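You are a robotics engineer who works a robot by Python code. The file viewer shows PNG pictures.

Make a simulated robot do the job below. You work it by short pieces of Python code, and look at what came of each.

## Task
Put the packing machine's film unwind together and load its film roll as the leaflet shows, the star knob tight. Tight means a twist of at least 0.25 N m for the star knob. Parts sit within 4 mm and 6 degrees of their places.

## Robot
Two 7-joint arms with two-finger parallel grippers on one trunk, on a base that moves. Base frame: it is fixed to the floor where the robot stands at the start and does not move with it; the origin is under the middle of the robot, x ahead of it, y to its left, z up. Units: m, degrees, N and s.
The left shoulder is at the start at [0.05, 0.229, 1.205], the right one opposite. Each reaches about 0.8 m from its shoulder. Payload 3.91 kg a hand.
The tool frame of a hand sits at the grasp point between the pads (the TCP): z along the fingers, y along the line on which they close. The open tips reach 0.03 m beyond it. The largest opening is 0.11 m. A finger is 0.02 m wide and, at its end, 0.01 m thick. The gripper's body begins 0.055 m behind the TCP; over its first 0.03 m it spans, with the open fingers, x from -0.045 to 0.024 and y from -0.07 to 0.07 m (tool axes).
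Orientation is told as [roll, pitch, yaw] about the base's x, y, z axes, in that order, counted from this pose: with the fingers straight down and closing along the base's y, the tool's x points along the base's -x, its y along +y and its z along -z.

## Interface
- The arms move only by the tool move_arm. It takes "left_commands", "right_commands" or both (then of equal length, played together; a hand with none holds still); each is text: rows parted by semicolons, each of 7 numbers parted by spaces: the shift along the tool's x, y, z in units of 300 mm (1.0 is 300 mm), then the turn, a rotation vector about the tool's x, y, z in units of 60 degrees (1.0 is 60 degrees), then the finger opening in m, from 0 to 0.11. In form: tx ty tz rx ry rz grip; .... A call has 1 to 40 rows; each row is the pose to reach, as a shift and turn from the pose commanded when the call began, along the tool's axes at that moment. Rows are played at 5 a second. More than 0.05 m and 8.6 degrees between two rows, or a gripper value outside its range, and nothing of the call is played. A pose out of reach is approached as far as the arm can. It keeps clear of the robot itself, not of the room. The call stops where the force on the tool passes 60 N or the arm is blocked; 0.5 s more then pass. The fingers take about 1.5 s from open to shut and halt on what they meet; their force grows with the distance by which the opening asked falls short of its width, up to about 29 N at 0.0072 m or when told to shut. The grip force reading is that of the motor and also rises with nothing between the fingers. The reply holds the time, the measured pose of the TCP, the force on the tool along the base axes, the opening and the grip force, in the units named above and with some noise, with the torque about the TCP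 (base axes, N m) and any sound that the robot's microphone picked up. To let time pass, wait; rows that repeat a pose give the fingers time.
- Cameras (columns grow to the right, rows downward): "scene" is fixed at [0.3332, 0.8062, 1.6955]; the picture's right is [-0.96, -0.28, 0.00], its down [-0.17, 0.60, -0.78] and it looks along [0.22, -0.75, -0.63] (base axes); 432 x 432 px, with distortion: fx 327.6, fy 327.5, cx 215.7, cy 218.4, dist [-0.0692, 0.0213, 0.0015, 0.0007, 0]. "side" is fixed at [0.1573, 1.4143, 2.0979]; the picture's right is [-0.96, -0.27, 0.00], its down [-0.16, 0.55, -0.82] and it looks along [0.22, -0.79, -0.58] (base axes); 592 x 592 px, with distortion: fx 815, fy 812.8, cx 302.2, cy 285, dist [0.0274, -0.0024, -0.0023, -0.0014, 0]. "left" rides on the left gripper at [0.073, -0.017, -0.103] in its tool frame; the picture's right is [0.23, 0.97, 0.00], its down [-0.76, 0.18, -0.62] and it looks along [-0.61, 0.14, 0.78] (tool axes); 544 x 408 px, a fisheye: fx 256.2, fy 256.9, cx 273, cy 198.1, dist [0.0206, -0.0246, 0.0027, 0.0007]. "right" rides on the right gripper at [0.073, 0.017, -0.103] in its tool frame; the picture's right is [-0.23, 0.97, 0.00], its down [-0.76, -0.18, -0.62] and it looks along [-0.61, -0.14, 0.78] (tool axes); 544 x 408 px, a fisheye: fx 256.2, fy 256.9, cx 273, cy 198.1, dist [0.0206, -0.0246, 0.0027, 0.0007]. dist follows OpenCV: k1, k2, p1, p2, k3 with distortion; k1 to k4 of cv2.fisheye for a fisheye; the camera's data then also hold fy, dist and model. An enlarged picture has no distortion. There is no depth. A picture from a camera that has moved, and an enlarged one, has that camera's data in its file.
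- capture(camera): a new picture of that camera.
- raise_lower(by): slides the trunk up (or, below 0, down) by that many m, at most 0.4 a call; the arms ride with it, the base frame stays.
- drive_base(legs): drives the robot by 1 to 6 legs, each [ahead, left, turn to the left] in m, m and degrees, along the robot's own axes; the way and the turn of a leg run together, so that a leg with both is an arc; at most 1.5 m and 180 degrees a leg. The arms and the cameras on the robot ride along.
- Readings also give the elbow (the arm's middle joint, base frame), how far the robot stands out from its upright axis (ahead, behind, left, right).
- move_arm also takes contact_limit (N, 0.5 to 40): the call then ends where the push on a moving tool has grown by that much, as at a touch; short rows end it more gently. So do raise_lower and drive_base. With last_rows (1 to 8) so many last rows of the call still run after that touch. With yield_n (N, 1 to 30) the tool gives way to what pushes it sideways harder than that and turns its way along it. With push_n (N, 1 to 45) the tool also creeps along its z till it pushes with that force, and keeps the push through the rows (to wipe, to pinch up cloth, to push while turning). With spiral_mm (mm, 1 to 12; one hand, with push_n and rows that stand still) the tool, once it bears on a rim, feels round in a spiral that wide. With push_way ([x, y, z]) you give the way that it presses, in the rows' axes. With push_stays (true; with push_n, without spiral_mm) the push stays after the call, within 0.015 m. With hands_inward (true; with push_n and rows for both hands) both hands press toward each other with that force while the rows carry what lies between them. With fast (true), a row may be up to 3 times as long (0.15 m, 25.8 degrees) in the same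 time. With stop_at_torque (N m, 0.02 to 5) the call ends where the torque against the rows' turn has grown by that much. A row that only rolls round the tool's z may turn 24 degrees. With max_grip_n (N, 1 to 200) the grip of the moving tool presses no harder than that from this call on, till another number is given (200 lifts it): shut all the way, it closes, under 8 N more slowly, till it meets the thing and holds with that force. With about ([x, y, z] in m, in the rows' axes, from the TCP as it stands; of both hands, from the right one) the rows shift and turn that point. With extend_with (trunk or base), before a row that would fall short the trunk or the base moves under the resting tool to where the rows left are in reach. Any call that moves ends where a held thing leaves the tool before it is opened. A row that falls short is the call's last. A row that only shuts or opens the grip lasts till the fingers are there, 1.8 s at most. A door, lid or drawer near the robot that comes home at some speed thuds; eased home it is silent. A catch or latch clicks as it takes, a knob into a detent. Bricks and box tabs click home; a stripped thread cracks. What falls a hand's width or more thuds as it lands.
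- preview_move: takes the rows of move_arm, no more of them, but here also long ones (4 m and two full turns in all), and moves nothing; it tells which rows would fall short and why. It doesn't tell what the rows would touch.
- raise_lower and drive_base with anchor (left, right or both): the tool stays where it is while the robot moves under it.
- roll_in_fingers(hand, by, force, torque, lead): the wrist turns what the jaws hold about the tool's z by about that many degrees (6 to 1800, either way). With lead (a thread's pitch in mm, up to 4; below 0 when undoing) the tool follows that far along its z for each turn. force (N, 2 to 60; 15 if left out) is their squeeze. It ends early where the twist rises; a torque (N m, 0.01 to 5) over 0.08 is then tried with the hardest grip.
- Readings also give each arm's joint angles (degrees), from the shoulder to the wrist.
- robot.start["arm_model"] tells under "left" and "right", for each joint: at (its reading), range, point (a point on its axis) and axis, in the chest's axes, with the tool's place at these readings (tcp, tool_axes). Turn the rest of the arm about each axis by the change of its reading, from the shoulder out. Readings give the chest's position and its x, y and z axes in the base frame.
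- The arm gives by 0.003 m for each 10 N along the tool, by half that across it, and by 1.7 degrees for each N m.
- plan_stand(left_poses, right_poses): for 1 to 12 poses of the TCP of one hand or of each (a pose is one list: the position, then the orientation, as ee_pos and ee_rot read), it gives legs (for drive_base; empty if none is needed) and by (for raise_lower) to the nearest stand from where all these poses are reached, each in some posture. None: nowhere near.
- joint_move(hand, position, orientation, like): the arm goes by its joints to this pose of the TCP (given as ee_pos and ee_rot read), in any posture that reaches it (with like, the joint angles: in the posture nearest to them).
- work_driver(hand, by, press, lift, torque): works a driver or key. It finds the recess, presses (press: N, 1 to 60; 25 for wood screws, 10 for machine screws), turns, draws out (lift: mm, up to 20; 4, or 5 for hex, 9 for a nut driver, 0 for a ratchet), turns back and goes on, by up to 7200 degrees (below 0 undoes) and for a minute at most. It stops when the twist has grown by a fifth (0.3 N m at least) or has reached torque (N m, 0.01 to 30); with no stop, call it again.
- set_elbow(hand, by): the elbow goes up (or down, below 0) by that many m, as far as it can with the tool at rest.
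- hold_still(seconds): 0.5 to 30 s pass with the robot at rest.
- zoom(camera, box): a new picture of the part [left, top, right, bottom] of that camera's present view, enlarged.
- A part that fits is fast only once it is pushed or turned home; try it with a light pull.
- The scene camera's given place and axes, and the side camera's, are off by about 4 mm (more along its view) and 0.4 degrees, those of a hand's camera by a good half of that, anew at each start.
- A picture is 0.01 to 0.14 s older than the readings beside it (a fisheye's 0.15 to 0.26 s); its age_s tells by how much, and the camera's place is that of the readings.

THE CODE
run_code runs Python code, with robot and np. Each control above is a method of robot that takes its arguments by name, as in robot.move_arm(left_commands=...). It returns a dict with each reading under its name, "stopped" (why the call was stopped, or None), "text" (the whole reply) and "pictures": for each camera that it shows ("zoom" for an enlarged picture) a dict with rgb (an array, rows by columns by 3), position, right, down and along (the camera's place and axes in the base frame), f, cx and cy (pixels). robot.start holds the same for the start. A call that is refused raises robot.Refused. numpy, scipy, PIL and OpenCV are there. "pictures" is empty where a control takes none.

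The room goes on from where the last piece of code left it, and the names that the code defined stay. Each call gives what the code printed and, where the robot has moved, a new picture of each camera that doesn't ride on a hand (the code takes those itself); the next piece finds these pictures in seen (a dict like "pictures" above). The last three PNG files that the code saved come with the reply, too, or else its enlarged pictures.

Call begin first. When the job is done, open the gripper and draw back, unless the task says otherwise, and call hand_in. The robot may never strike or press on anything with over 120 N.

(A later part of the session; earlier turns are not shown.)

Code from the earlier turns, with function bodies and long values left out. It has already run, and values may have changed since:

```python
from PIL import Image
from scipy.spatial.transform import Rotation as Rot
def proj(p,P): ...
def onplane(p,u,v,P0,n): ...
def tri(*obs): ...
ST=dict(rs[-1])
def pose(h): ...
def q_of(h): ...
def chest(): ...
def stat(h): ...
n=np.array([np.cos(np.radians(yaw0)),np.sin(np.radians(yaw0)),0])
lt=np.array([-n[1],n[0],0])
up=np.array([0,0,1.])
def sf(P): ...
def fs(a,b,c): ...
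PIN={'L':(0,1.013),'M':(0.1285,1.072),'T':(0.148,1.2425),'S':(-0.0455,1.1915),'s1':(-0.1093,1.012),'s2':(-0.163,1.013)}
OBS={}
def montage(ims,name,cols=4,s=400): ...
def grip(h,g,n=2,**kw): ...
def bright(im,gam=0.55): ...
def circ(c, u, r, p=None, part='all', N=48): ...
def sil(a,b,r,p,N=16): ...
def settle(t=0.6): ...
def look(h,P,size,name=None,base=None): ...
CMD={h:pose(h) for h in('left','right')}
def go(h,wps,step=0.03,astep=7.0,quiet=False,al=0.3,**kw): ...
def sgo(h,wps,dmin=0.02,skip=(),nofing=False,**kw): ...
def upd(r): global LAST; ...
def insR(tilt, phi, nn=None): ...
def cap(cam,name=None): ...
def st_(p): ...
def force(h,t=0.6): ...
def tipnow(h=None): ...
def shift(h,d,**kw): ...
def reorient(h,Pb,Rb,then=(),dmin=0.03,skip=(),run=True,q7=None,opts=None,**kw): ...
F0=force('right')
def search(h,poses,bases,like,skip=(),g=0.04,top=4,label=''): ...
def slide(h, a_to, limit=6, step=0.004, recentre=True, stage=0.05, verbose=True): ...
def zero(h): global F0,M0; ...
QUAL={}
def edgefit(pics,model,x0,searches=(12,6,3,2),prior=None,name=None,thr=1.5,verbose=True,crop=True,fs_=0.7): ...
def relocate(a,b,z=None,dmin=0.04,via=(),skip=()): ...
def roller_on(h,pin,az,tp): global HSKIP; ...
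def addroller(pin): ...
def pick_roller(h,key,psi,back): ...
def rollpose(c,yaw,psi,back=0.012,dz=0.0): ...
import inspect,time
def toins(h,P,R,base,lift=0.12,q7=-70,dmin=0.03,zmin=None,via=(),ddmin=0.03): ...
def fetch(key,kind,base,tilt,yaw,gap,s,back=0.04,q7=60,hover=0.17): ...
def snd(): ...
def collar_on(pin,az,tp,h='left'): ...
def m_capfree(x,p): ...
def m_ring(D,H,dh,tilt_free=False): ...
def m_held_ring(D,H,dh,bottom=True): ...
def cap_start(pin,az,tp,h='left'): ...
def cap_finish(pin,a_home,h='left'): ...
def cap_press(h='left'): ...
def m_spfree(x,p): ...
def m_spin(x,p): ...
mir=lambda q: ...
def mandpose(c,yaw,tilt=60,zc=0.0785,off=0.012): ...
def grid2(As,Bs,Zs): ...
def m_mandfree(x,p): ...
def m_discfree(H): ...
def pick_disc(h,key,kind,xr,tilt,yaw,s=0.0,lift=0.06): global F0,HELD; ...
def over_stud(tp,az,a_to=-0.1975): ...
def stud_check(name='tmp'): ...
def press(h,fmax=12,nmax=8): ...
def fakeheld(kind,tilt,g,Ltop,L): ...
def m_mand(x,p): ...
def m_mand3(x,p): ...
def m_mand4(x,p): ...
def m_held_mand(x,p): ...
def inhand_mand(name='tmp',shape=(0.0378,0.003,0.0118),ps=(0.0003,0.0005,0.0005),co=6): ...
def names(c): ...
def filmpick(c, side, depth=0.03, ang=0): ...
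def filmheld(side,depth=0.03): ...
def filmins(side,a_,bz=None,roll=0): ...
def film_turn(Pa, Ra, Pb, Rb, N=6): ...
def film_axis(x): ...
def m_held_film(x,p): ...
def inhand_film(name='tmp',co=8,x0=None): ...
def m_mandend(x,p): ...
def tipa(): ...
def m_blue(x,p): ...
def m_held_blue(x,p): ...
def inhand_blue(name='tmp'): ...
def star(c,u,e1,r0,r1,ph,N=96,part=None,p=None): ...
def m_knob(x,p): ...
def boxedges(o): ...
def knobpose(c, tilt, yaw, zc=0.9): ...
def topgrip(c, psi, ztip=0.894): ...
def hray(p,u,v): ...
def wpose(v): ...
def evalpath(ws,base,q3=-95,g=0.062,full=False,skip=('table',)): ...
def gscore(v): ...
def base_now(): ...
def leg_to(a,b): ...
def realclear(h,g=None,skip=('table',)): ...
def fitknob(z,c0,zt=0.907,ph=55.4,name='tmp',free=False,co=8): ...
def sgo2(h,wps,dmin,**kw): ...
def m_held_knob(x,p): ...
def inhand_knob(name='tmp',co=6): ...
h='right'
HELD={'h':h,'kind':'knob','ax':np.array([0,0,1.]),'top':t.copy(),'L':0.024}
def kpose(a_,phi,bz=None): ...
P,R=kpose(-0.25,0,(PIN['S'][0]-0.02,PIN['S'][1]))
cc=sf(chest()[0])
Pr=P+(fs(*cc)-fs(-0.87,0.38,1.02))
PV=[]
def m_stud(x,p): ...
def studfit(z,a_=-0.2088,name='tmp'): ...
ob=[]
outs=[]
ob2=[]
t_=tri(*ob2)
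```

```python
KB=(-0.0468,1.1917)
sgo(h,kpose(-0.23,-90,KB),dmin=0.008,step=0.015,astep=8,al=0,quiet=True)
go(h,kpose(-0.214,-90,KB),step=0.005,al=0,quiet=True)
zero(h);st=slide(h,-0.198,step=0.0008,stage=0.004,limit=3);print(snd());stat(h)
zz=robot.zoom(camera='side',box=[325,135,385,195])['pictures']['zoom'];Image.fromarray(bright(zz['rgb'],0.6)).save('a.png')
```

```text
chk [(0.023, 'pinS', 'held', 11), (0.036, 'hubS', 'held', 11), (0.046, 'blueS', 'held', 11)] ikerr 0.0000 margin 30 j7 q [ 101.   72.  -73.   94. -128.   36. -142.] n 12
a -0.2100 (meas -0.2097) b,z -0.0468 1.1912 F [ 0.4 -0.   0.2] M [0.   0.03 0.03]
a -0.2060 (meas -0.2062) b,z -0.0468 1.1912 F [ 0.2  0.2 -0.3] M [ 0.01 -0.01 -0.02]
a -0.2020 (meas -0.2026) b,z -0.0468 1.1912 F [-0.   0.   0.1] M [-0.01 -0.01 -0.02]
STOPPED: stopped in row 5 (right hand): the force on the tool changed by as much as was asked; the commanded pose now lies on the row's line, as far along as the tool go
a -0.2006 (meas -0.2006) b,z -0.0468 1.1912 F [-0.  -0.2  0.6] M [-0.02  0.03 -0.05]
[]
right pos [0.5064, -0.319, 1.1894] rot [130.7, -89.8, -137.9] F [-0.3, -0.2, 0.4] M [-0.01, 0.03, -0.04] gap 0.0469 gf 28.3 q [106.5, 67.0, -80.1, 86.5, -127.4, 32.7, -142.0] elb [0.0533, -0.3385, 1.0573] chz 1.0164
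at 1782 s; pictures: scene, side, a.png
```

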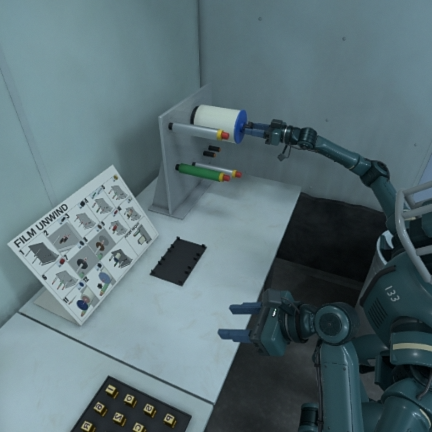

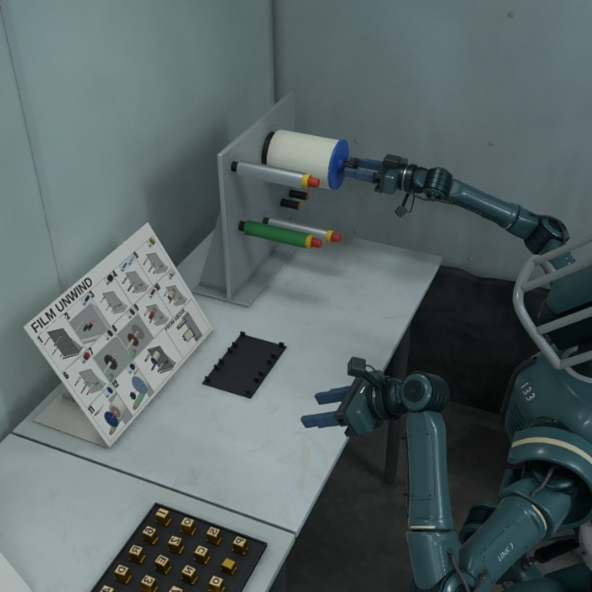

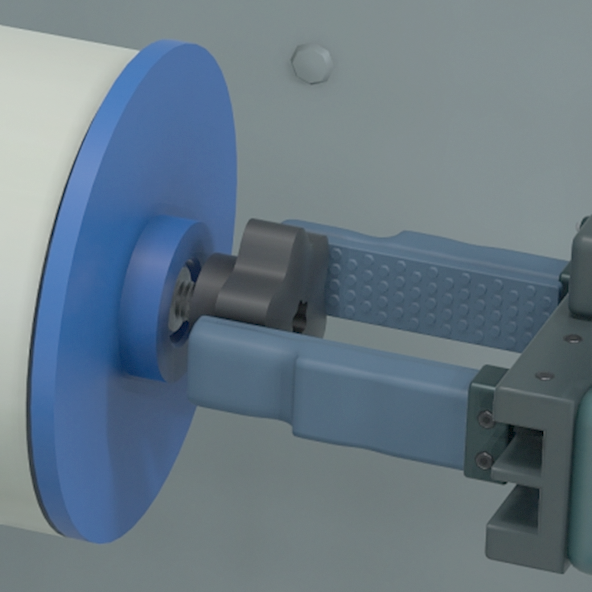

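```python
def fm(h):
    f=force(h)-F0;M=np.array(ST[h+'_moment'])-M0;return 'F %s M(n,l,z) %s'%(f.round(1),np.array([M@n,M@lt,M[2]]).round(2))
aK=-0.2006
go(h,kpose(aK+0.0012,-90,KB),step=0.001,al=0,quiet=True);settle();print(tipnow(h)[0],fm(h))
for phi in [-30,30,90,150,190]:
    a_=aK+0.0012+0.0015*(phi+90)/360
    go(h,kpose(a_,phi,KB),astep=7,al=0,quiet=True,stop_at_torque=0.2);stp=LAST['stopped'];settle();print(phi,'cmd %.4f'%a_,tipnow(h)[0],fm(h),q_of(h)[6])
    if stp: break
```

```text
[-0.2006 -0.0469  1.1887] F [-3.5  0.7 -1. ] M(n,l,z) [ 0.02  0.05 -0.  ]
-30 cmd -0.1991 [-0.2003 -0.0464  1.189 ] F [-4.2 -1.1 -0.7] M(n,l,z) [-0.06  0.03 -0.02] -87.2
30 cmd -0.1989 [-0.2001 -0.0464  1.1895] F [-3.3  0.5 -0.2] M(n,l,z) [-0.03  0.08 -0.02] -31.7
90 cmd -0.1986 [-0.199  -0.0456  1.1902] F [-2.  -0.9  0.1] M(n,l,z) [-0.02  0.03 -0.03] 23.9
150 cmd -0.1984 [-0.1988 -0.0462  1.1899] F [-1.9 -1.4 -0.4] M(n,l,z) [-0.02  0.03  0.01] 75.7
190 cmd -0.1982 [-0.1986 -0.0462  1.1896] F [-1.8 -0.8 -0.1] M(n,l,z) [-0.01  0.03 -0.04] 108.8
at 1800 s; pictures: scene, side
```

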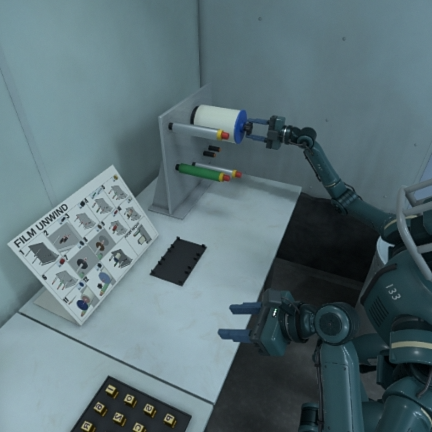

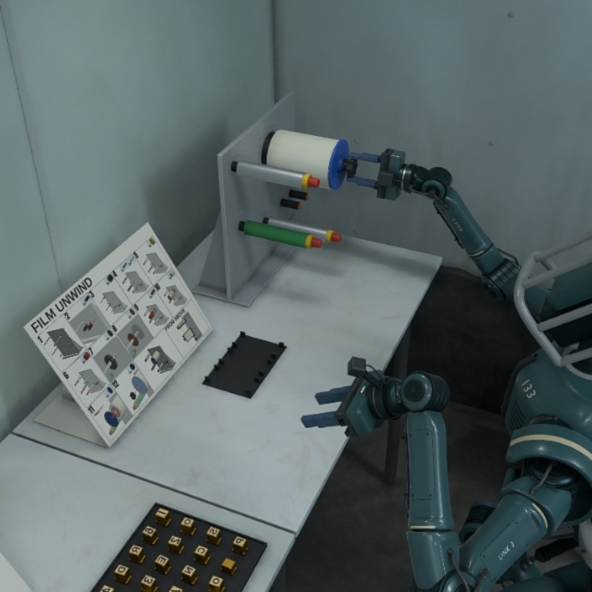

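```python
for a_ in [-0.1992,-0.2002,-0.2008]:
    go(h,kpose(a_,190,KB),step=0.001,al=0,quiet=True);settle();print('cmd %.4f'%a_,tipnow(h)[0],fm(h))
go(h,kpose(-0.1987,190,KB),step=0.001,al=0,quiet=True);settle();print(tipnow(h)[0],fm(h));stat(h)
```

```text
cmd -0.1992 [-0.1986 -0.0462  1.1896] F [-0.  -0.4  0.6] M(n,l,z) [-0.04 -0.01 -0.03]
cmd -0.2002 [-0.1986 -0.0462  1.1896] F [ 1.4 -2.2  1. ] M(n,l,z) [-0.03 -0.02 -0.  ]
cmd -0.2008 [-0.1986 -0.0462  1.1897] F [ 2.9 -1.9  1.7] M(n,l,z) [ 0.01 -0.01 -0.02]
[-0.1986 -0.0463  1.1896] F [-2.3 -1.3 -0.4] M(n,l,z) [-0.   -0.02 -0.01]
right pos [0.5086, -0.3179, 1.1897] rot [-90.1, -10.1, 82.5] F [-2.4, -1.0, -0.3] M [0.0, -0.02, 0.0] gap 0.0469 gf 28.5 q [66.4, 45.9, -13.3, 86.9, -138.2, 55.0, 108.8] elb [0.1379, -0.2909, 0.9548] chz 1.0229
at 1807 s; pictures: scene, side
```

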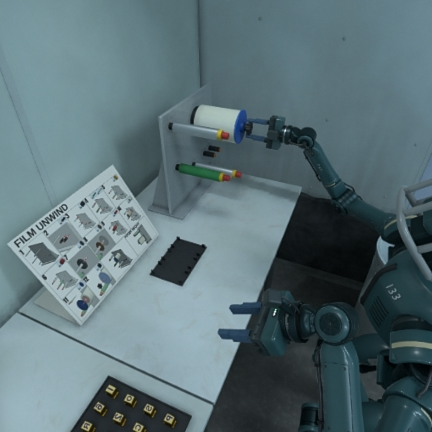

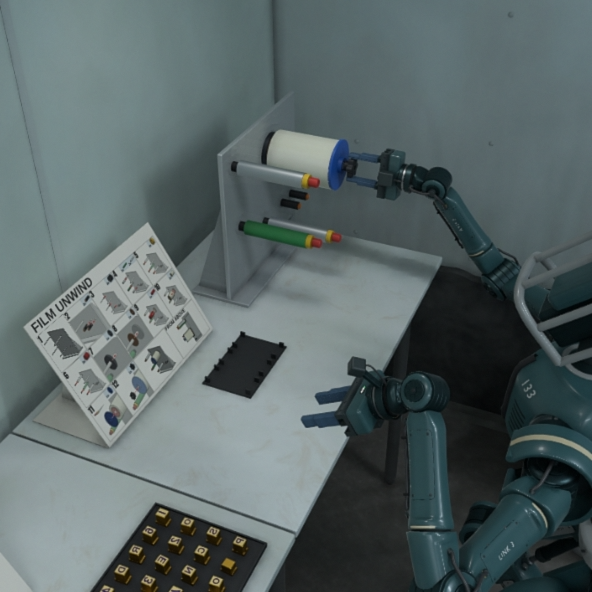

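```python
def stroke(a_k,lead=0.002,tq=0.15,p0=-50,p1=130):
    # open, wind back, shut, turn clockwise following the thread
    grip(h,0.053,1);grip(h,0.06,2)
    Pc,Rc=CMD[h];cur=np.degrees(np.arctan2(Rc[:,0]@up,Rc[:,0]@lt));cur=cur+360 if cur<-100 else cur
    go(h,[kpose(a_k,p,KB) for p in np.linspace(cur,p0,5)[1:]],astep=8.4,al=0,quiet=True)
    zero(h);grip(h,0.052,1);grip(h,0.0,4);s0=fm(h)
    go(h,[kpose(a_k+lead*(p-p0)/360,p,KB) for p in np.linspace(p0,p1,4)[1:]],astep=6,al=0,quiet=True,stop_at_torque=tq);stp=bool(LAST['stopped'])
    settle();m=tipnow(h)[0];print('shut',s0,'| end',m,fm(h),'gap',ST[h+'_finger_gap'],'q',q_of(h).round(0),'elb z',ST[h+'_elbow'][2],realclear(h,skip=('pinS','hubS','blueS','filmS','mandS'))[0])
    return m[0],stp
a_k=-0.1987
for i in range(3):
    a_k,stp=stroke(a_k)
    if stp: break
zz=robot.zoom(camera='side',box=[325,135,385,195])['pictures']['zoom'];Image.fromarray(bright(zz['rgb'],0.6)).save('a.png')
```

```text
shut F [-0.2  0.4  0.1] M(n,l,z) [-0.06 -0.06 -0.  ] | end [-0.1988 -0.046   1.1912] F [-2.9 -1.2 -0.1] M(n,l,z) [ 0.02 -0.02 -0.02] gap 0.0467 q [  75.   56.  -32.   86. -132.   47.   59.] elb z 0.9848 (0.147, 'capT', 'body')
shut F [ 0.3 -0.4  0.2] M(n,l,z) [ 0.02 -0.01  0.02] | end [-0.1982 -0.0464  1.191 ] F [ 0.6 -0.9  0.1] M(n,l,z) [-0.03 -0.05  0.06] gap 0.0469 q [  74.   56.  -30.   86. -133.   47.   58.] elb z 0.9832 (0.146, 'capT', 'body')
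shut F [ 1.1 -2.3  0.7] M(n,l,z) [-0.03  0.    0.03] | end [-0.1977 -0.0467  1.1917] F [ 2.1 -1.8  4. ] M(n,l,z) [-0.05  0.    0.06] gap 0.0468 q [  71.   53.  -25.   86. -134.   49.   56.] elb z 0.9776 (0.146, 'capT', 'body')
at 1865 s; pictures: scene, side, a.png
```

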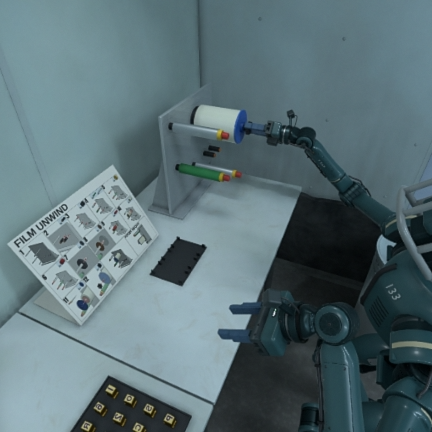

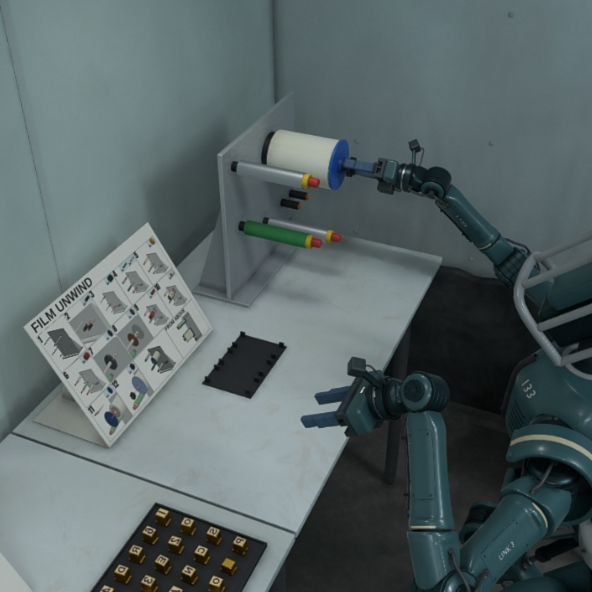

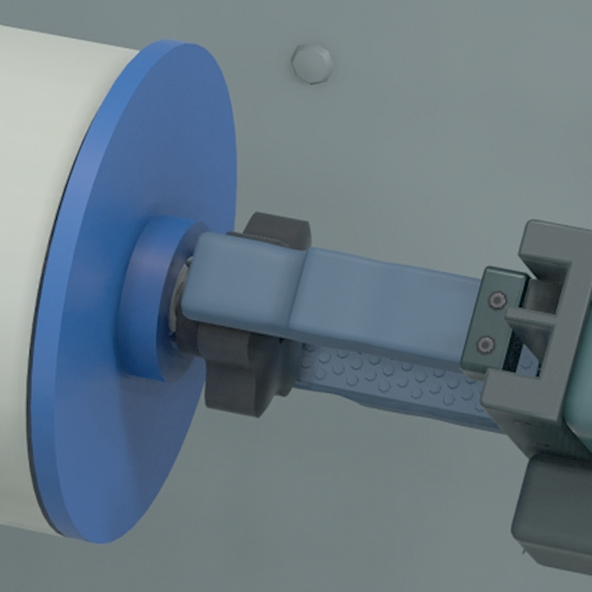

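```python
def knob_a():
    x=inhand_knob('tmp',co=8);P,R=pose(h);a=sf(P+R@(x[:3]+[0,0,0.0232]))[0];print('knob hub face a %.4f'%a);return a
a_k=knob_a()
for i in range(4):
    _,stp=stroke(a_k,lead=0.0015);a_k=knob_a()
    if stp: break
zz=robot.zoom(camera='side',box=[325,135,385,195])['pictures']['zoom'];Image.fromarray(bright(zz['rgb'],0.6)).save('a.png')
```

```text
top [0.0001 0.     0.0135] moved mm [-0.6  0.   0.2] spin -0.3 tilt [-0.2  0.1] {'frac': np.float64(0.9895833333333334), 'res': 0.12355662652385577}
knob hub face a -0.1975
shut F [-0.2 -0.2  0.2] M(n,l,z) [-0.02 -0.04  0.  ] | end [-0.1966 -0.0473  1.1908] F [ 1.5 -0.8  3.4] M(n,l,z) [ 0.01  0.02 -0.04] gap 0.047 q [  71.   53.  -25.   86. -135.   49.   56.] elb z 0.9718 (0.146, 'capL', 'body')
top [0.0001 0.     0.0133] moved mm [-0.6  0.  -0. ] spin -0.5 tilt [-0.   0.1] {'frac': np.float64(0.9791666666666666), 'res': 0.09455995446862017}
knob hub face a -0.1966
shut F [-0.1  0.  -0.4] M(n,l,z) [ 0.   -0.01  0.06] | end [-0.1947 -0.0462  1.1913] F [ 4.3 -2.2  3.4] M(n,l,z) [-0.07 -0.08  0.06] gap 0.0469 q [  72.   53.  -27.   85. -134.   49.   56.] elb z 0.9783 (0.144, 'capT', 'body')
top [0.0006 0.0001 0.013 ] moved mm [-0.1  0.1 -0.3] spin -0.4 tilt [0.  0.1] {'frac': np.float64(0.9791666666666666), 'res': 0.09826659908827035}
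knob hub face a -0.1950
shut F [0.4 0.3 0.1] M(n,l,z) [-0.01 -0.01 -0.04] | end [-0.1939 -0.047   1.1903] F [-2.3 -0.7  0.4] M(n,l,z) [ 0.06 -0.04 -0.07] gap 0.0472 q [  74.   53.  -28.   85. -133.   49.   56.] elb z 0.9817 (0.144, 'capL', 'body')
top [0.0007 0.     0.0128] moved mm [ 0.   0.  -0.5] spin -1.0 tilt [-0.1  0.3] {'frac': np.float64(0.9895833333333334), 'res': 0.13004017900993023}
knob hub face a -0.1944
STOPPED: stopped in row 16 (right hand): the torque grew by the amount asked; the commanded pose is now the measured one
shut F [ 0.3 -0.2 -0.1] M(n,l,z) [-0.04 -0.02 -0.04] | end [-0.1944 -0.0457  1.1903] F [0.2 0.  0.2] M(n,l,z) [-0.03  0.05  0.07] gap 0.0471 q [  86.   62.  -50.   85. -129.   41.  -26.] elb z 1.0177 (0.133, 'capL', 'body')
top [0.0005 0.0001 0.0127] moved mm [-0.2  0.1 -0.6] spin -0.8 tilt [0.1 0.1] {'frac': np.float64(0.9895833333333334), 'res': 0.12378144212534185}
knob hub face a -0.1950
at 1943 s; pictures: scene, side, tmp.png, a.png
```

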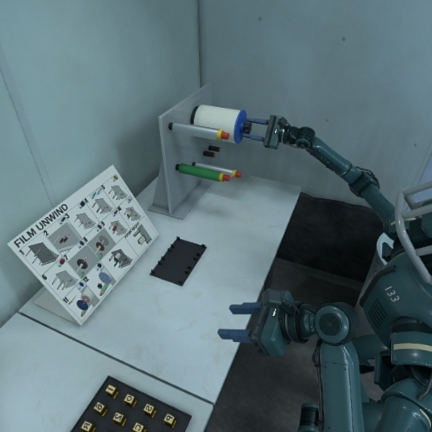

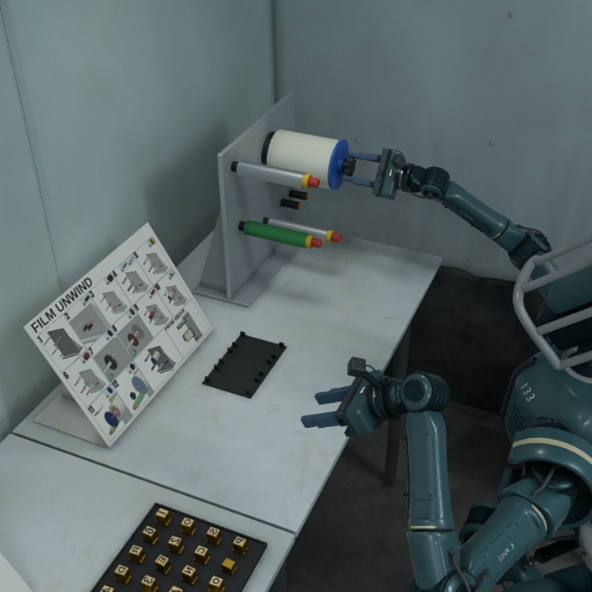

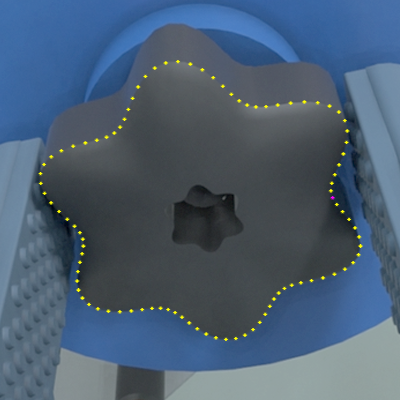

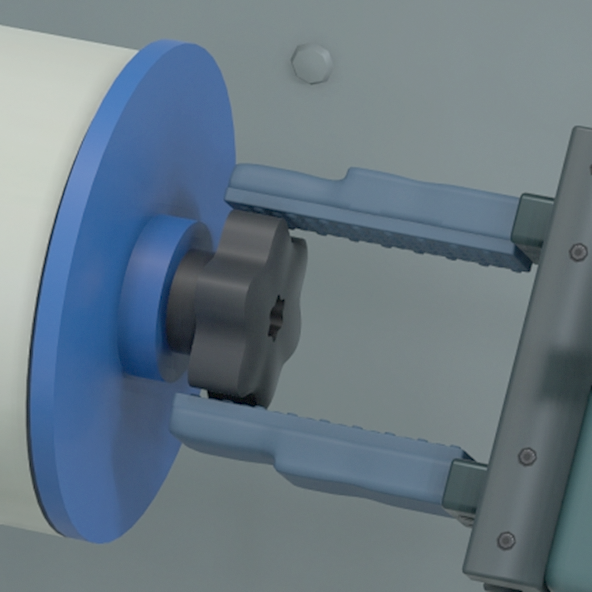

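```python
def twist(N=3):
    v=[]
    for i in range(N): settle();v.append(np.array(ST[h+'_moment'])@n)
    return float(np.mean(v))
def phi_now():
    R=pose(h)[1];return np.degrees(np.arctan2(R[:,0]@up,R[:,0]@lt))
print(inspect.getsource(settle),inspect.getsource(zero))
print('start',phi_now().round(1),round(twist(),3),M0@n)
for i in range(20):
    Pc,Rc=CMD[h];go(h,(Pc,Rot.from_rotvec(n*np.radians(2)).as_matrix()@Rc),al=0,quiet=True);t=twist()
    print('phi %.1f twist %.3f'%(phi_now(),t),(force(h)-F0).round(1),ST[h+'_finger_gap'])
    if t<-0.38: break
xh=inhand_knob('tmp',co=10)
```

```text
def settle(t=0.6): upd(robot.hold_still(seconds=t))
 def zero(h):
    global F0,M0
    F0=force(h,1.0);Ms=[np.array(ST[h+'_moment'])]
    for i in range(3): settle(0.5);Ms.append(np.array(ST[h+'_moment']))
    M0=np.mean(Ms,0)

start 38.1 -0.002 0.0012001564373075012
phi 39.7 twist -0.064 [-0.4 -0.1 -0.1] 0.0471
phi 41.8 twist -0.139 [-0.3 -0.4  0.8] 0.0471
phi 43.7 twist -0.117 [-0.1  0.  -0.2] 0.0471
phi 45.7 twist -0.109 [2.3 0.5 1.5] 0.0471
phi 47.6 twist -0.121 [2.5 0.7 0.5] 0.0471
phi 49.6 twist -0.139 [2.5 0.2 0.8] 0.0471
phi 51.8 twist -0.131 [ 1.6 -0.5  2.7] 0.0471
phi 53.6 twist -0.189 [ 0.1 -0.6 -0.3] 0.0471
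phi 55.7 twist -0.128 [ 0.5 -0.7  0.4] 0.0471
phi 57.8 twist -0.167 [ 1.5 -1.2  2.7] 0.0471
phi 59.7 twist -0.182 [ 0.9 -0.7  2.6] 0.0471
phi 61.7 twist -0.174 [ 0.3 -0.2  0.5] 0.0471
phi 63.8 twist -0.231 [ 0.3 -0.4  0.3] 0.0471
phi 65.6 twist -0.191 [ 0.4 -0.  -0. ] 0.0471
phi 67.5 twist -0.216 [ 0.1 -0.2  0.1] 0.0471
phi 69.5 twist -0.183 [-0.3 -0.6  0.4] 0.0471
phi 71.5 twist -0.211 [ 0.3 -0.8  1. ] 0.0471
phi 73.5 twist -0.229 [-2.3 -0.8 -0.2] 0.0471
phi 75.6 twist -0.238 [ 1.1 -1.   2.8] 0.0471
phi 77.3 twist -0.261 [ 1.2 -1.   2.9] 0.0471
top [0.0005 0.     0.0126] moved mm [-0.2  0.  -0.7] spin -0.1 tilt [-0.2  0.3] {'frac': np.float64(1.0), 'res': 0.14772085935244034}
at 2002 s; pictures: scene, side, tmp.png
```

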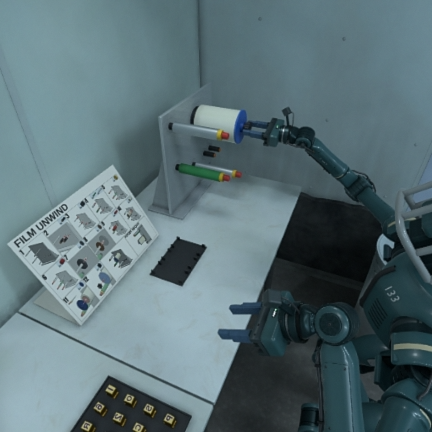

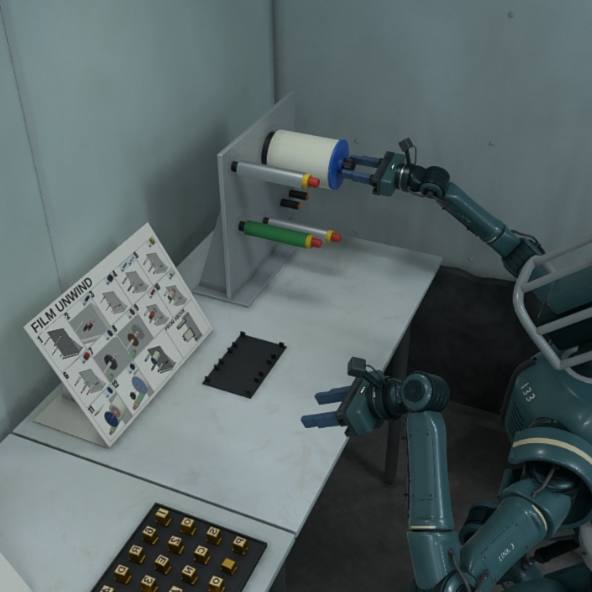

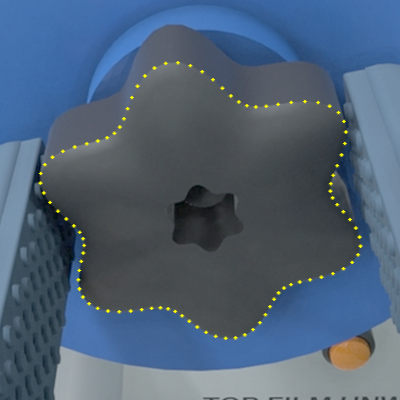

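```python
for i in range(14):
    Pc,Rc=CMD[h];go(h,(Pc,Rot.from_rotvec(n*np.radians(4)).as_matrix()@Rc),al=0,quiet=True);t=twist(4)
    print('phi %.1f twist %.3f'%(phi_now(),t),(force(h)-F0).round(1),ST[h+'_finger_gap'])
    if t<-0.39: break
xh=inhand_knob('tmp',co=10);print(round(twist(6),3))
```

```text
phi 81.6 twist -0.318 [ 0.9 -1.1  2.9] 0.0471
phi 85.5 twist -0.267 [-0.3 -0.1 -0.2] 0.0471
phi 89.8 twist -0.265 [ 0.4 -0.1 -0.3] 0.0471
phi 93.5 twist -0.263 [ 0.3 -0.5  0. ] 0.0471
phi 97.6 twist -0.207 [ 1.1 -1.2  3. ] 0.0471
phi 101.6 twist -0.225 [-0.9  0.7 -3.5] 0.0468
phi 105.7 twist -0.192 [-0.9  1.8  0.2] 0.0465
phi 109.8 twist -0.165 [-0.9  2.2 -0.1] 0.0459
phi 113.5 twist -0.226 [-2.   1.8 -2.8] 0.0458
phi 117.5 twist -0.367 [-0.5  0.3 -2.5] 0.0455
phi 121.5 twist -0.342 [-0.1 -0.8  0.3] 0.0455
phi 125.7 twist -0.336 [ 0.3 -0.5  0. ] 0.0455
phi 129.7 twist -0.344 [ 0.1 -0.4 -0. ] 0.0455
phi 133.7 twist -0.400 [-1.5 -0.2 -3.4] 0.0455
top [ 0.0022 -0.0002  0.0151] moved mm [ 1.5 -0.2  1.8] spin 0.9 tilt [-1.9 -0.2] {'frac': np.float64(0.6041666666666666), 'res': 0.6800502446988754}
-0.19
at 2057 s; pictures: scene, side, tmp.png
```

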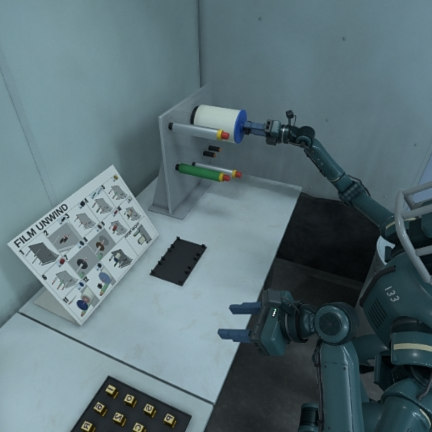

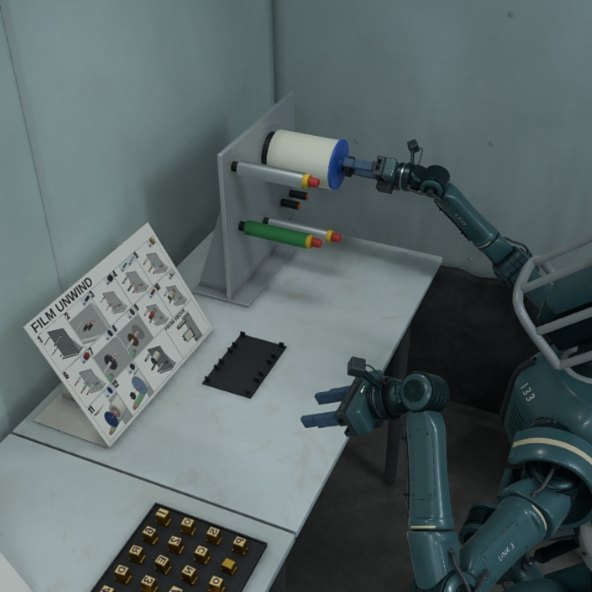

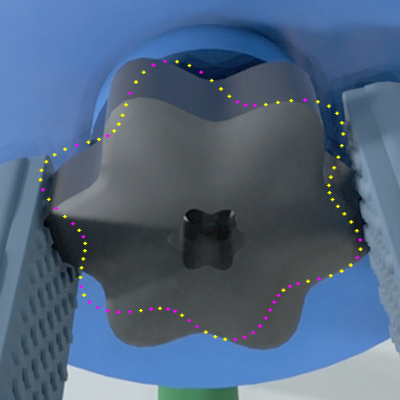

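```python
def knob_spin(s0,name='tmp'):
    settle();P,R=CMD[h];z=look(h,P+R@HELD['top'],0.075);best=None
    for s in s0:
        x=edgefit([z],m_held_knob,[*HELD['top'],np.radians(s)*10,0,0],searches=(6,4,3,2),prior=[.002,.002,.002,2,.02,.02],thr=1.0,verbose=False)
        sc=QUAL['res']/QUAL['frac']
        if best is None or sc<best[0]: best=(sc,x)
    x=edgefit([z],m_held_knob,best[1],searches=(4,3,2),prior=[.002,.002,.002,2,.02,.02],thr=1.0,verbose=False,name=name)
    sp=np.degrees(x[3]/10);print('hand phi %.1f, knob back in fingers %.1f, knob angle %.1f'%(phi_now(),sp,phi_now()-sp),'top mm',(x[:3]*1000).round(1),QUAL);return sp
sp=knob_spin([10,20,30,40])
for i in range(4):
    Pc,Rc=CMD[h];go(h,(Pc,Rot.from_rotvec(n*np.radians(2)).as_matrix()@Rc),al=0,quiet=True);t0_=np.array(ST[h+'_moment'])@n;t=twist(2)
    print('phi %.1f twist at once %.3f, then %.3f'%(phi_now(),t0_,t),(force(h)-F0).round(1),ST[h+'_finger_gap'])
sp=knob_spin([sp],'tmp2')
```

```text
hand phi 133.7, knob back in fingers 15.4, knob angle 118.3 top mm [-0.2  0.1 12.7] {'frac': np.float64(0.978494623655914), 'res': 0.11647757382514455}
phi 135.4 twist at once -0.680, then -0.441 [ 0.3 -0.6 -0. ] 0.0455
phi 137.1 twist at once -0.702, then -0.488 [ 0.5 -0.7  0.5] 0.0455
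phi 139.1 twist at once -0.697, then -0.488 [ 0.4 -0.8  0.4] 0.0455
phi 141.1 twist at once -0.746, then -0.517 [ 0.  -0.8  0.2] 0.0455
hand phi 141.5, knob back in fingers 15.6, knob angle 125.9 top mm [-0.1  0.  12.7] {'frac': np.float64(0.978494623655914), 'res': 0.14811232067720415}
at 2067 s; pictures: scene, side, tmp.png, tmp2.png
```

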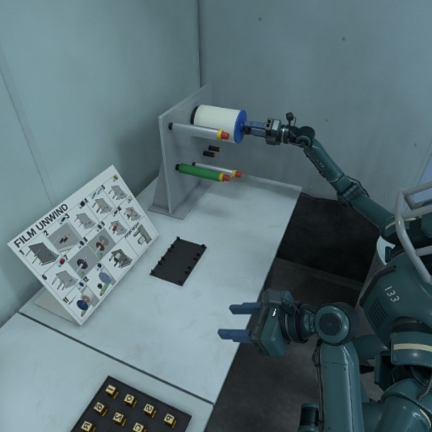

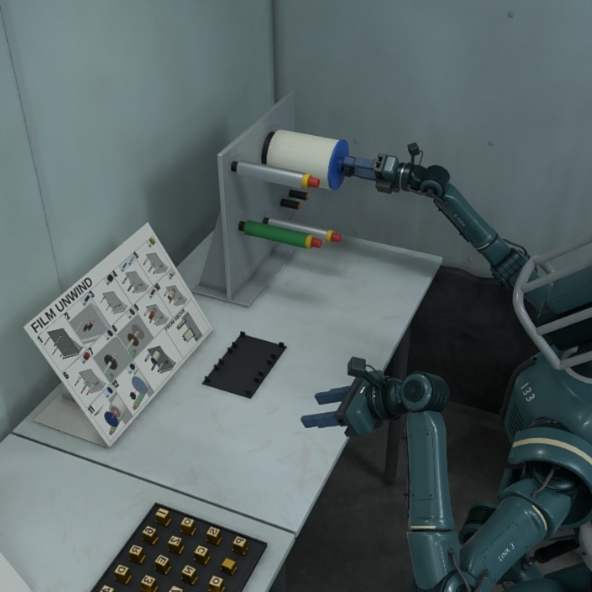

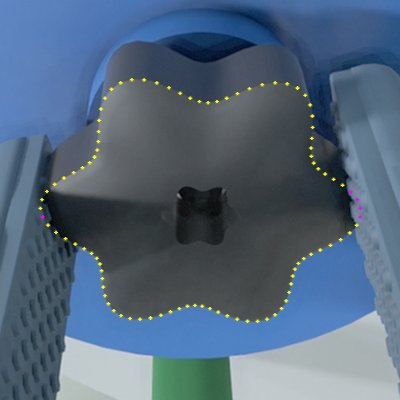

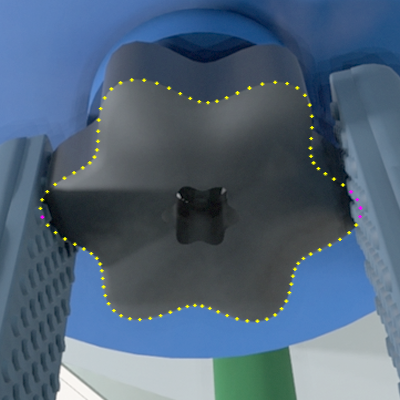

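```python
settle(2.0);print(round(twist(2),3))
grip(h,0.05,2);grip(h,0.068,2);HELD={}
OBS['knobS']=('cyl',fs(-0.218,*PIN['S']),fs(-0.194,*PIN['S']),0.025)
zero(h);shift(h,-0.03*n,step=0.004,contact_limit=3)
sgo(h,(CMD[h][0]-0.06*n,CMD[h][1]),dmin=0.005,quiet=True)
sgo(h,kpose(-0.30,20,KB),dmin=0.02,astep=8,quiet=True);stat(h)
zz=robot.zoom(camera='side',box=[215,110,375,270])['pictures']['zoom'];Image.fromarray(bright(zz['rgb'],0.7)).save('a.png')
zz=robot.zoom(camera='side',box=[315,130,385,200])['pictures']['zoom'];Image.fromarray(bright(zz['rgb'],0.6)).save('b.png')
settle();bb=cap(h,'r')
```

```text
-0.124
chk [(0.035, 'knobS', 'finger', 0), (0.049, 'pinS', 'finger', 0), (0.059, 'hubS', 'finger', 0)] ikerr 0.0000 margin 32 j5 q [  61.   67.  -17.  104. -129.   54.   77.] n 3
chk [(0.074, 'knobS', 'finger', 0), (0.087, 'pinS', 'finger', 0), (0.099, 'hubS', 'finger', 0)] ikerr 0.0000 margin 36 j5 q [  74.   78.  -37.  107. -125.   46.  -36.] n 16
right pos [0.4073, -0.3074, 1.1934] rot [90.0, 19.7, -97.2] F [-0.1, -0.5, 0.2] M [0.0, 0.06, 0.05] gap 0.0677 gf 0.1 q [72.8, 77.9, -35.0, 106.6, -124.7, 46.7, -37.4] elb [-0.006, -0.3572, 1.0081] chz 1.0147
at 2082 s; pictures: scene, side, a.png, b.png, r.png
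```

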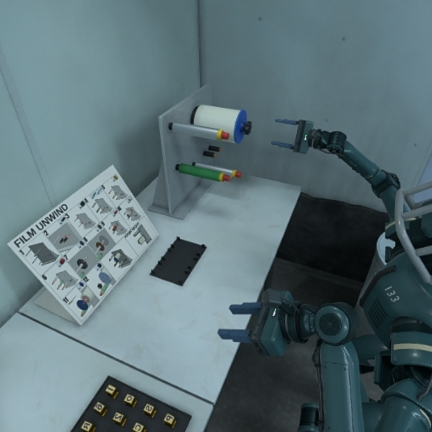

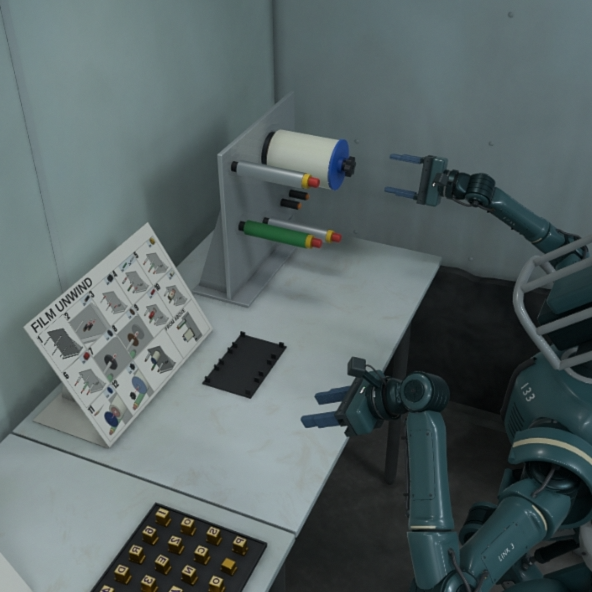

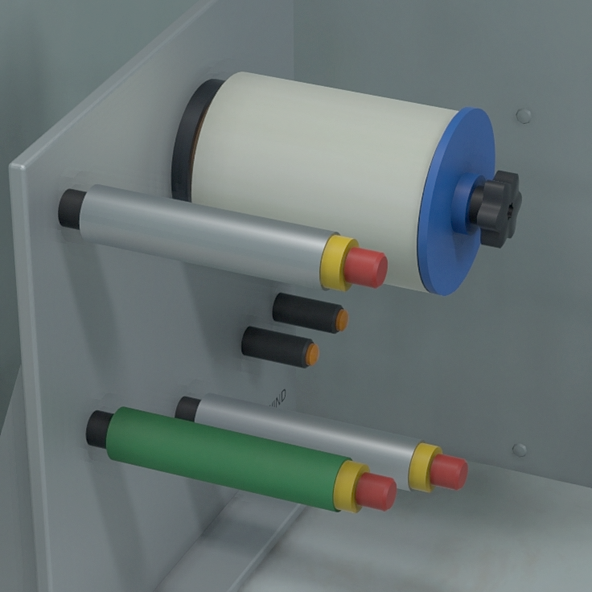

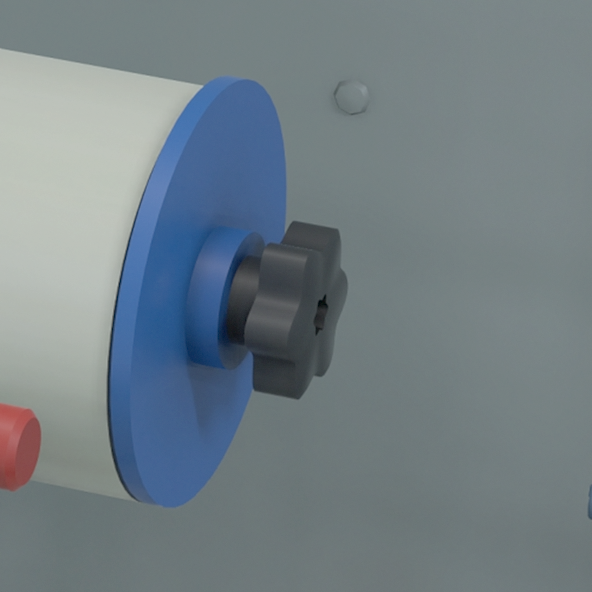

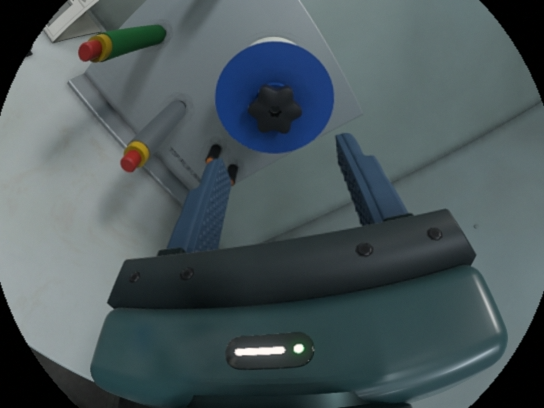

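```python
r=sgo('right',(CMD['right'][0]-0.05*n,CMD['right'][1]))
print(r['text'] if isinstance(r,dict) and 'text' in r else r)
from PIL import Image
for c in ['right','left']:
    p=robot.capture(camera=c)['pictures'][c]
    Image.fromarray(p['rgb']).save(f'final_{c}.png')
```

```text
chk [(0.106, 'knobS', 'finger', 0), (0.117, 'pinS', 'finger', 0), (0.13, 'hubS', 'finger', 0)] ikerr 0.0000 margin 29 j4 q [  71.   90.  -35.  115. -120.   43.  -31.] n 3
right pos [0.3603, -0.3006, 1.1922] rot [90.0, 19.8, -97.2] F [-0.5, 0.2, 0.0] M [-0.01, 0.02, 0.0] gap 0.0677 gf 0.0 q [69.8, 89.2, -33.3, 114.9, -120.4, 43.7, -31.8] elb [-0.0668, -0.3593, 1.0249] chz 1.0147
clock: 2082.6
left_ee_pos: [0.3954, 0.449, 1.1361]
left_ee_rot: [0.2, 60.1, 172.7]
left_ft_force: [-0.4, 0.5, -0.3]
left_moment: [0.0, -0.01, -0.06]
left_finger_gap: 0.0501
left_finger_force: 0.0
left_joint angles: [92.9, 72.8, -41.8, 125.7, -105.9, 92.0, 45.8]
left_elbow: [0.1518, 0.6847, 1.0362]
right_ee_pos: [0.3603, -0.3006, 1.1922]
right_ee_rot: [90.0, 19.8, -97.2]
right_ft_force: [-0.5, 0.2, 0.0]
right_moment: [-0.01, 0.02, 0.0]
right_finger_gap: 0.0677
right_finger_force: 0.0
right_joint angles: [69.8, 89.2, -33.3, 114.9, -120.4, 43.7, -31.8]
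right_elbow: [-0.0668, -0.3593, 1.0249]
right joints allow a turn about the tool's z of: [200.0, -140.0]
trunk travel left (down, up): [-0.236, 0.267]
robot x, y, heading: [-0.0656, 0.1887, -7.1]
stands out: [0.514, 0.295, 0.591, 0.598]
chest position: [-0.0659, 0.1859, 1.0147]
chest axes: [[0.9921, -0.1252, -0.0002], [0.1252, 0.9921, 0.0], [0.0002, 0.0, 1.0]]
at 2083 s; pictures: scene, side, final_right.png, final_left.png
```

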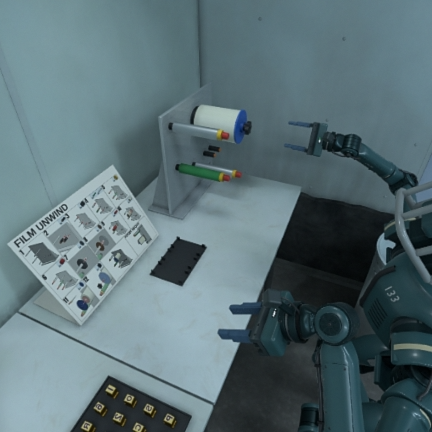

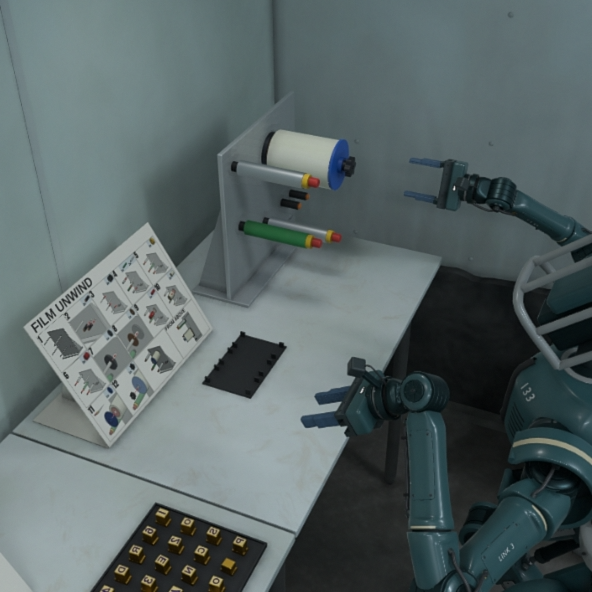

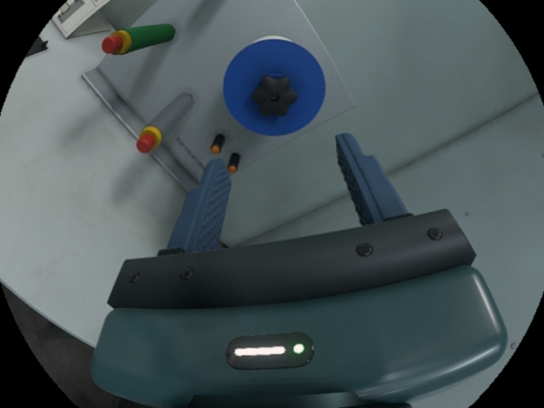

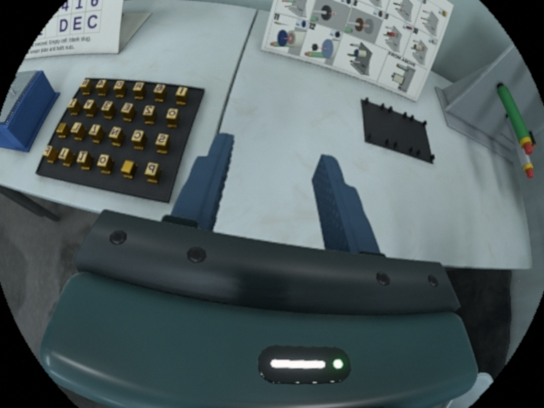

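```python
z=robot.zoom(camera='side',box=[200,100,390,290])['pictures']['zoom']
Image.fromarray(z['rgb']).save('final_a.png')
z=robot.zoom(camera='side',box=[20,220,250,450])['pictures']['zoom']
Image.fromarray(z['rgb']).save('final_b.png')
```

```text
at 2083 s; pictures: final_a.png, final_b.png
```

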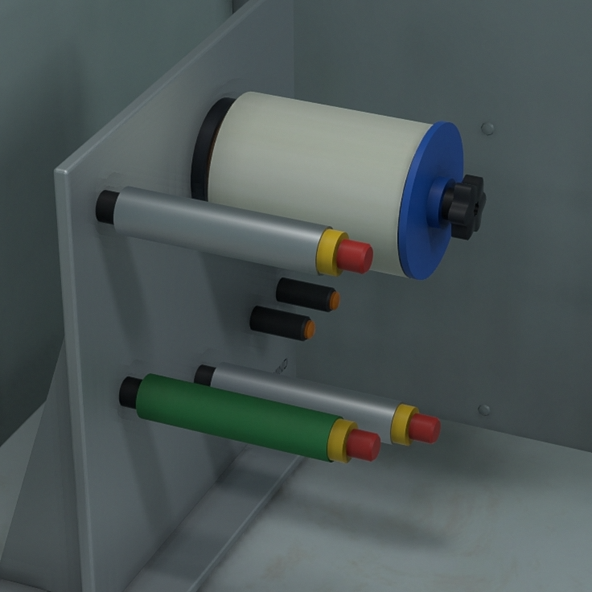

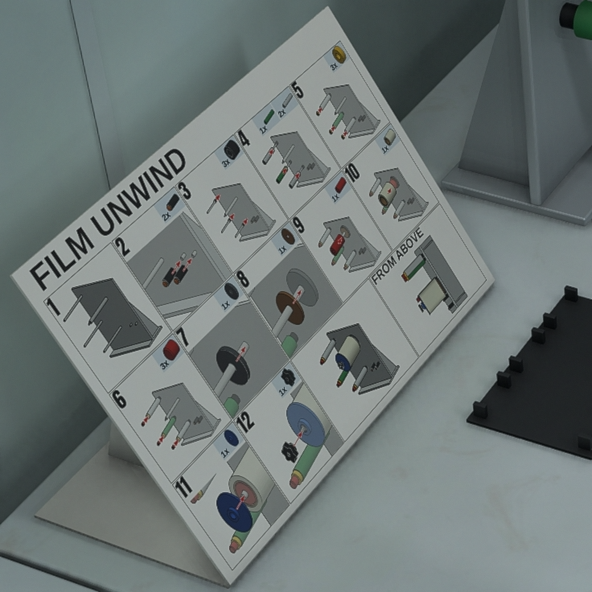

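Request:
hand_in()

```text
Handed in.
```

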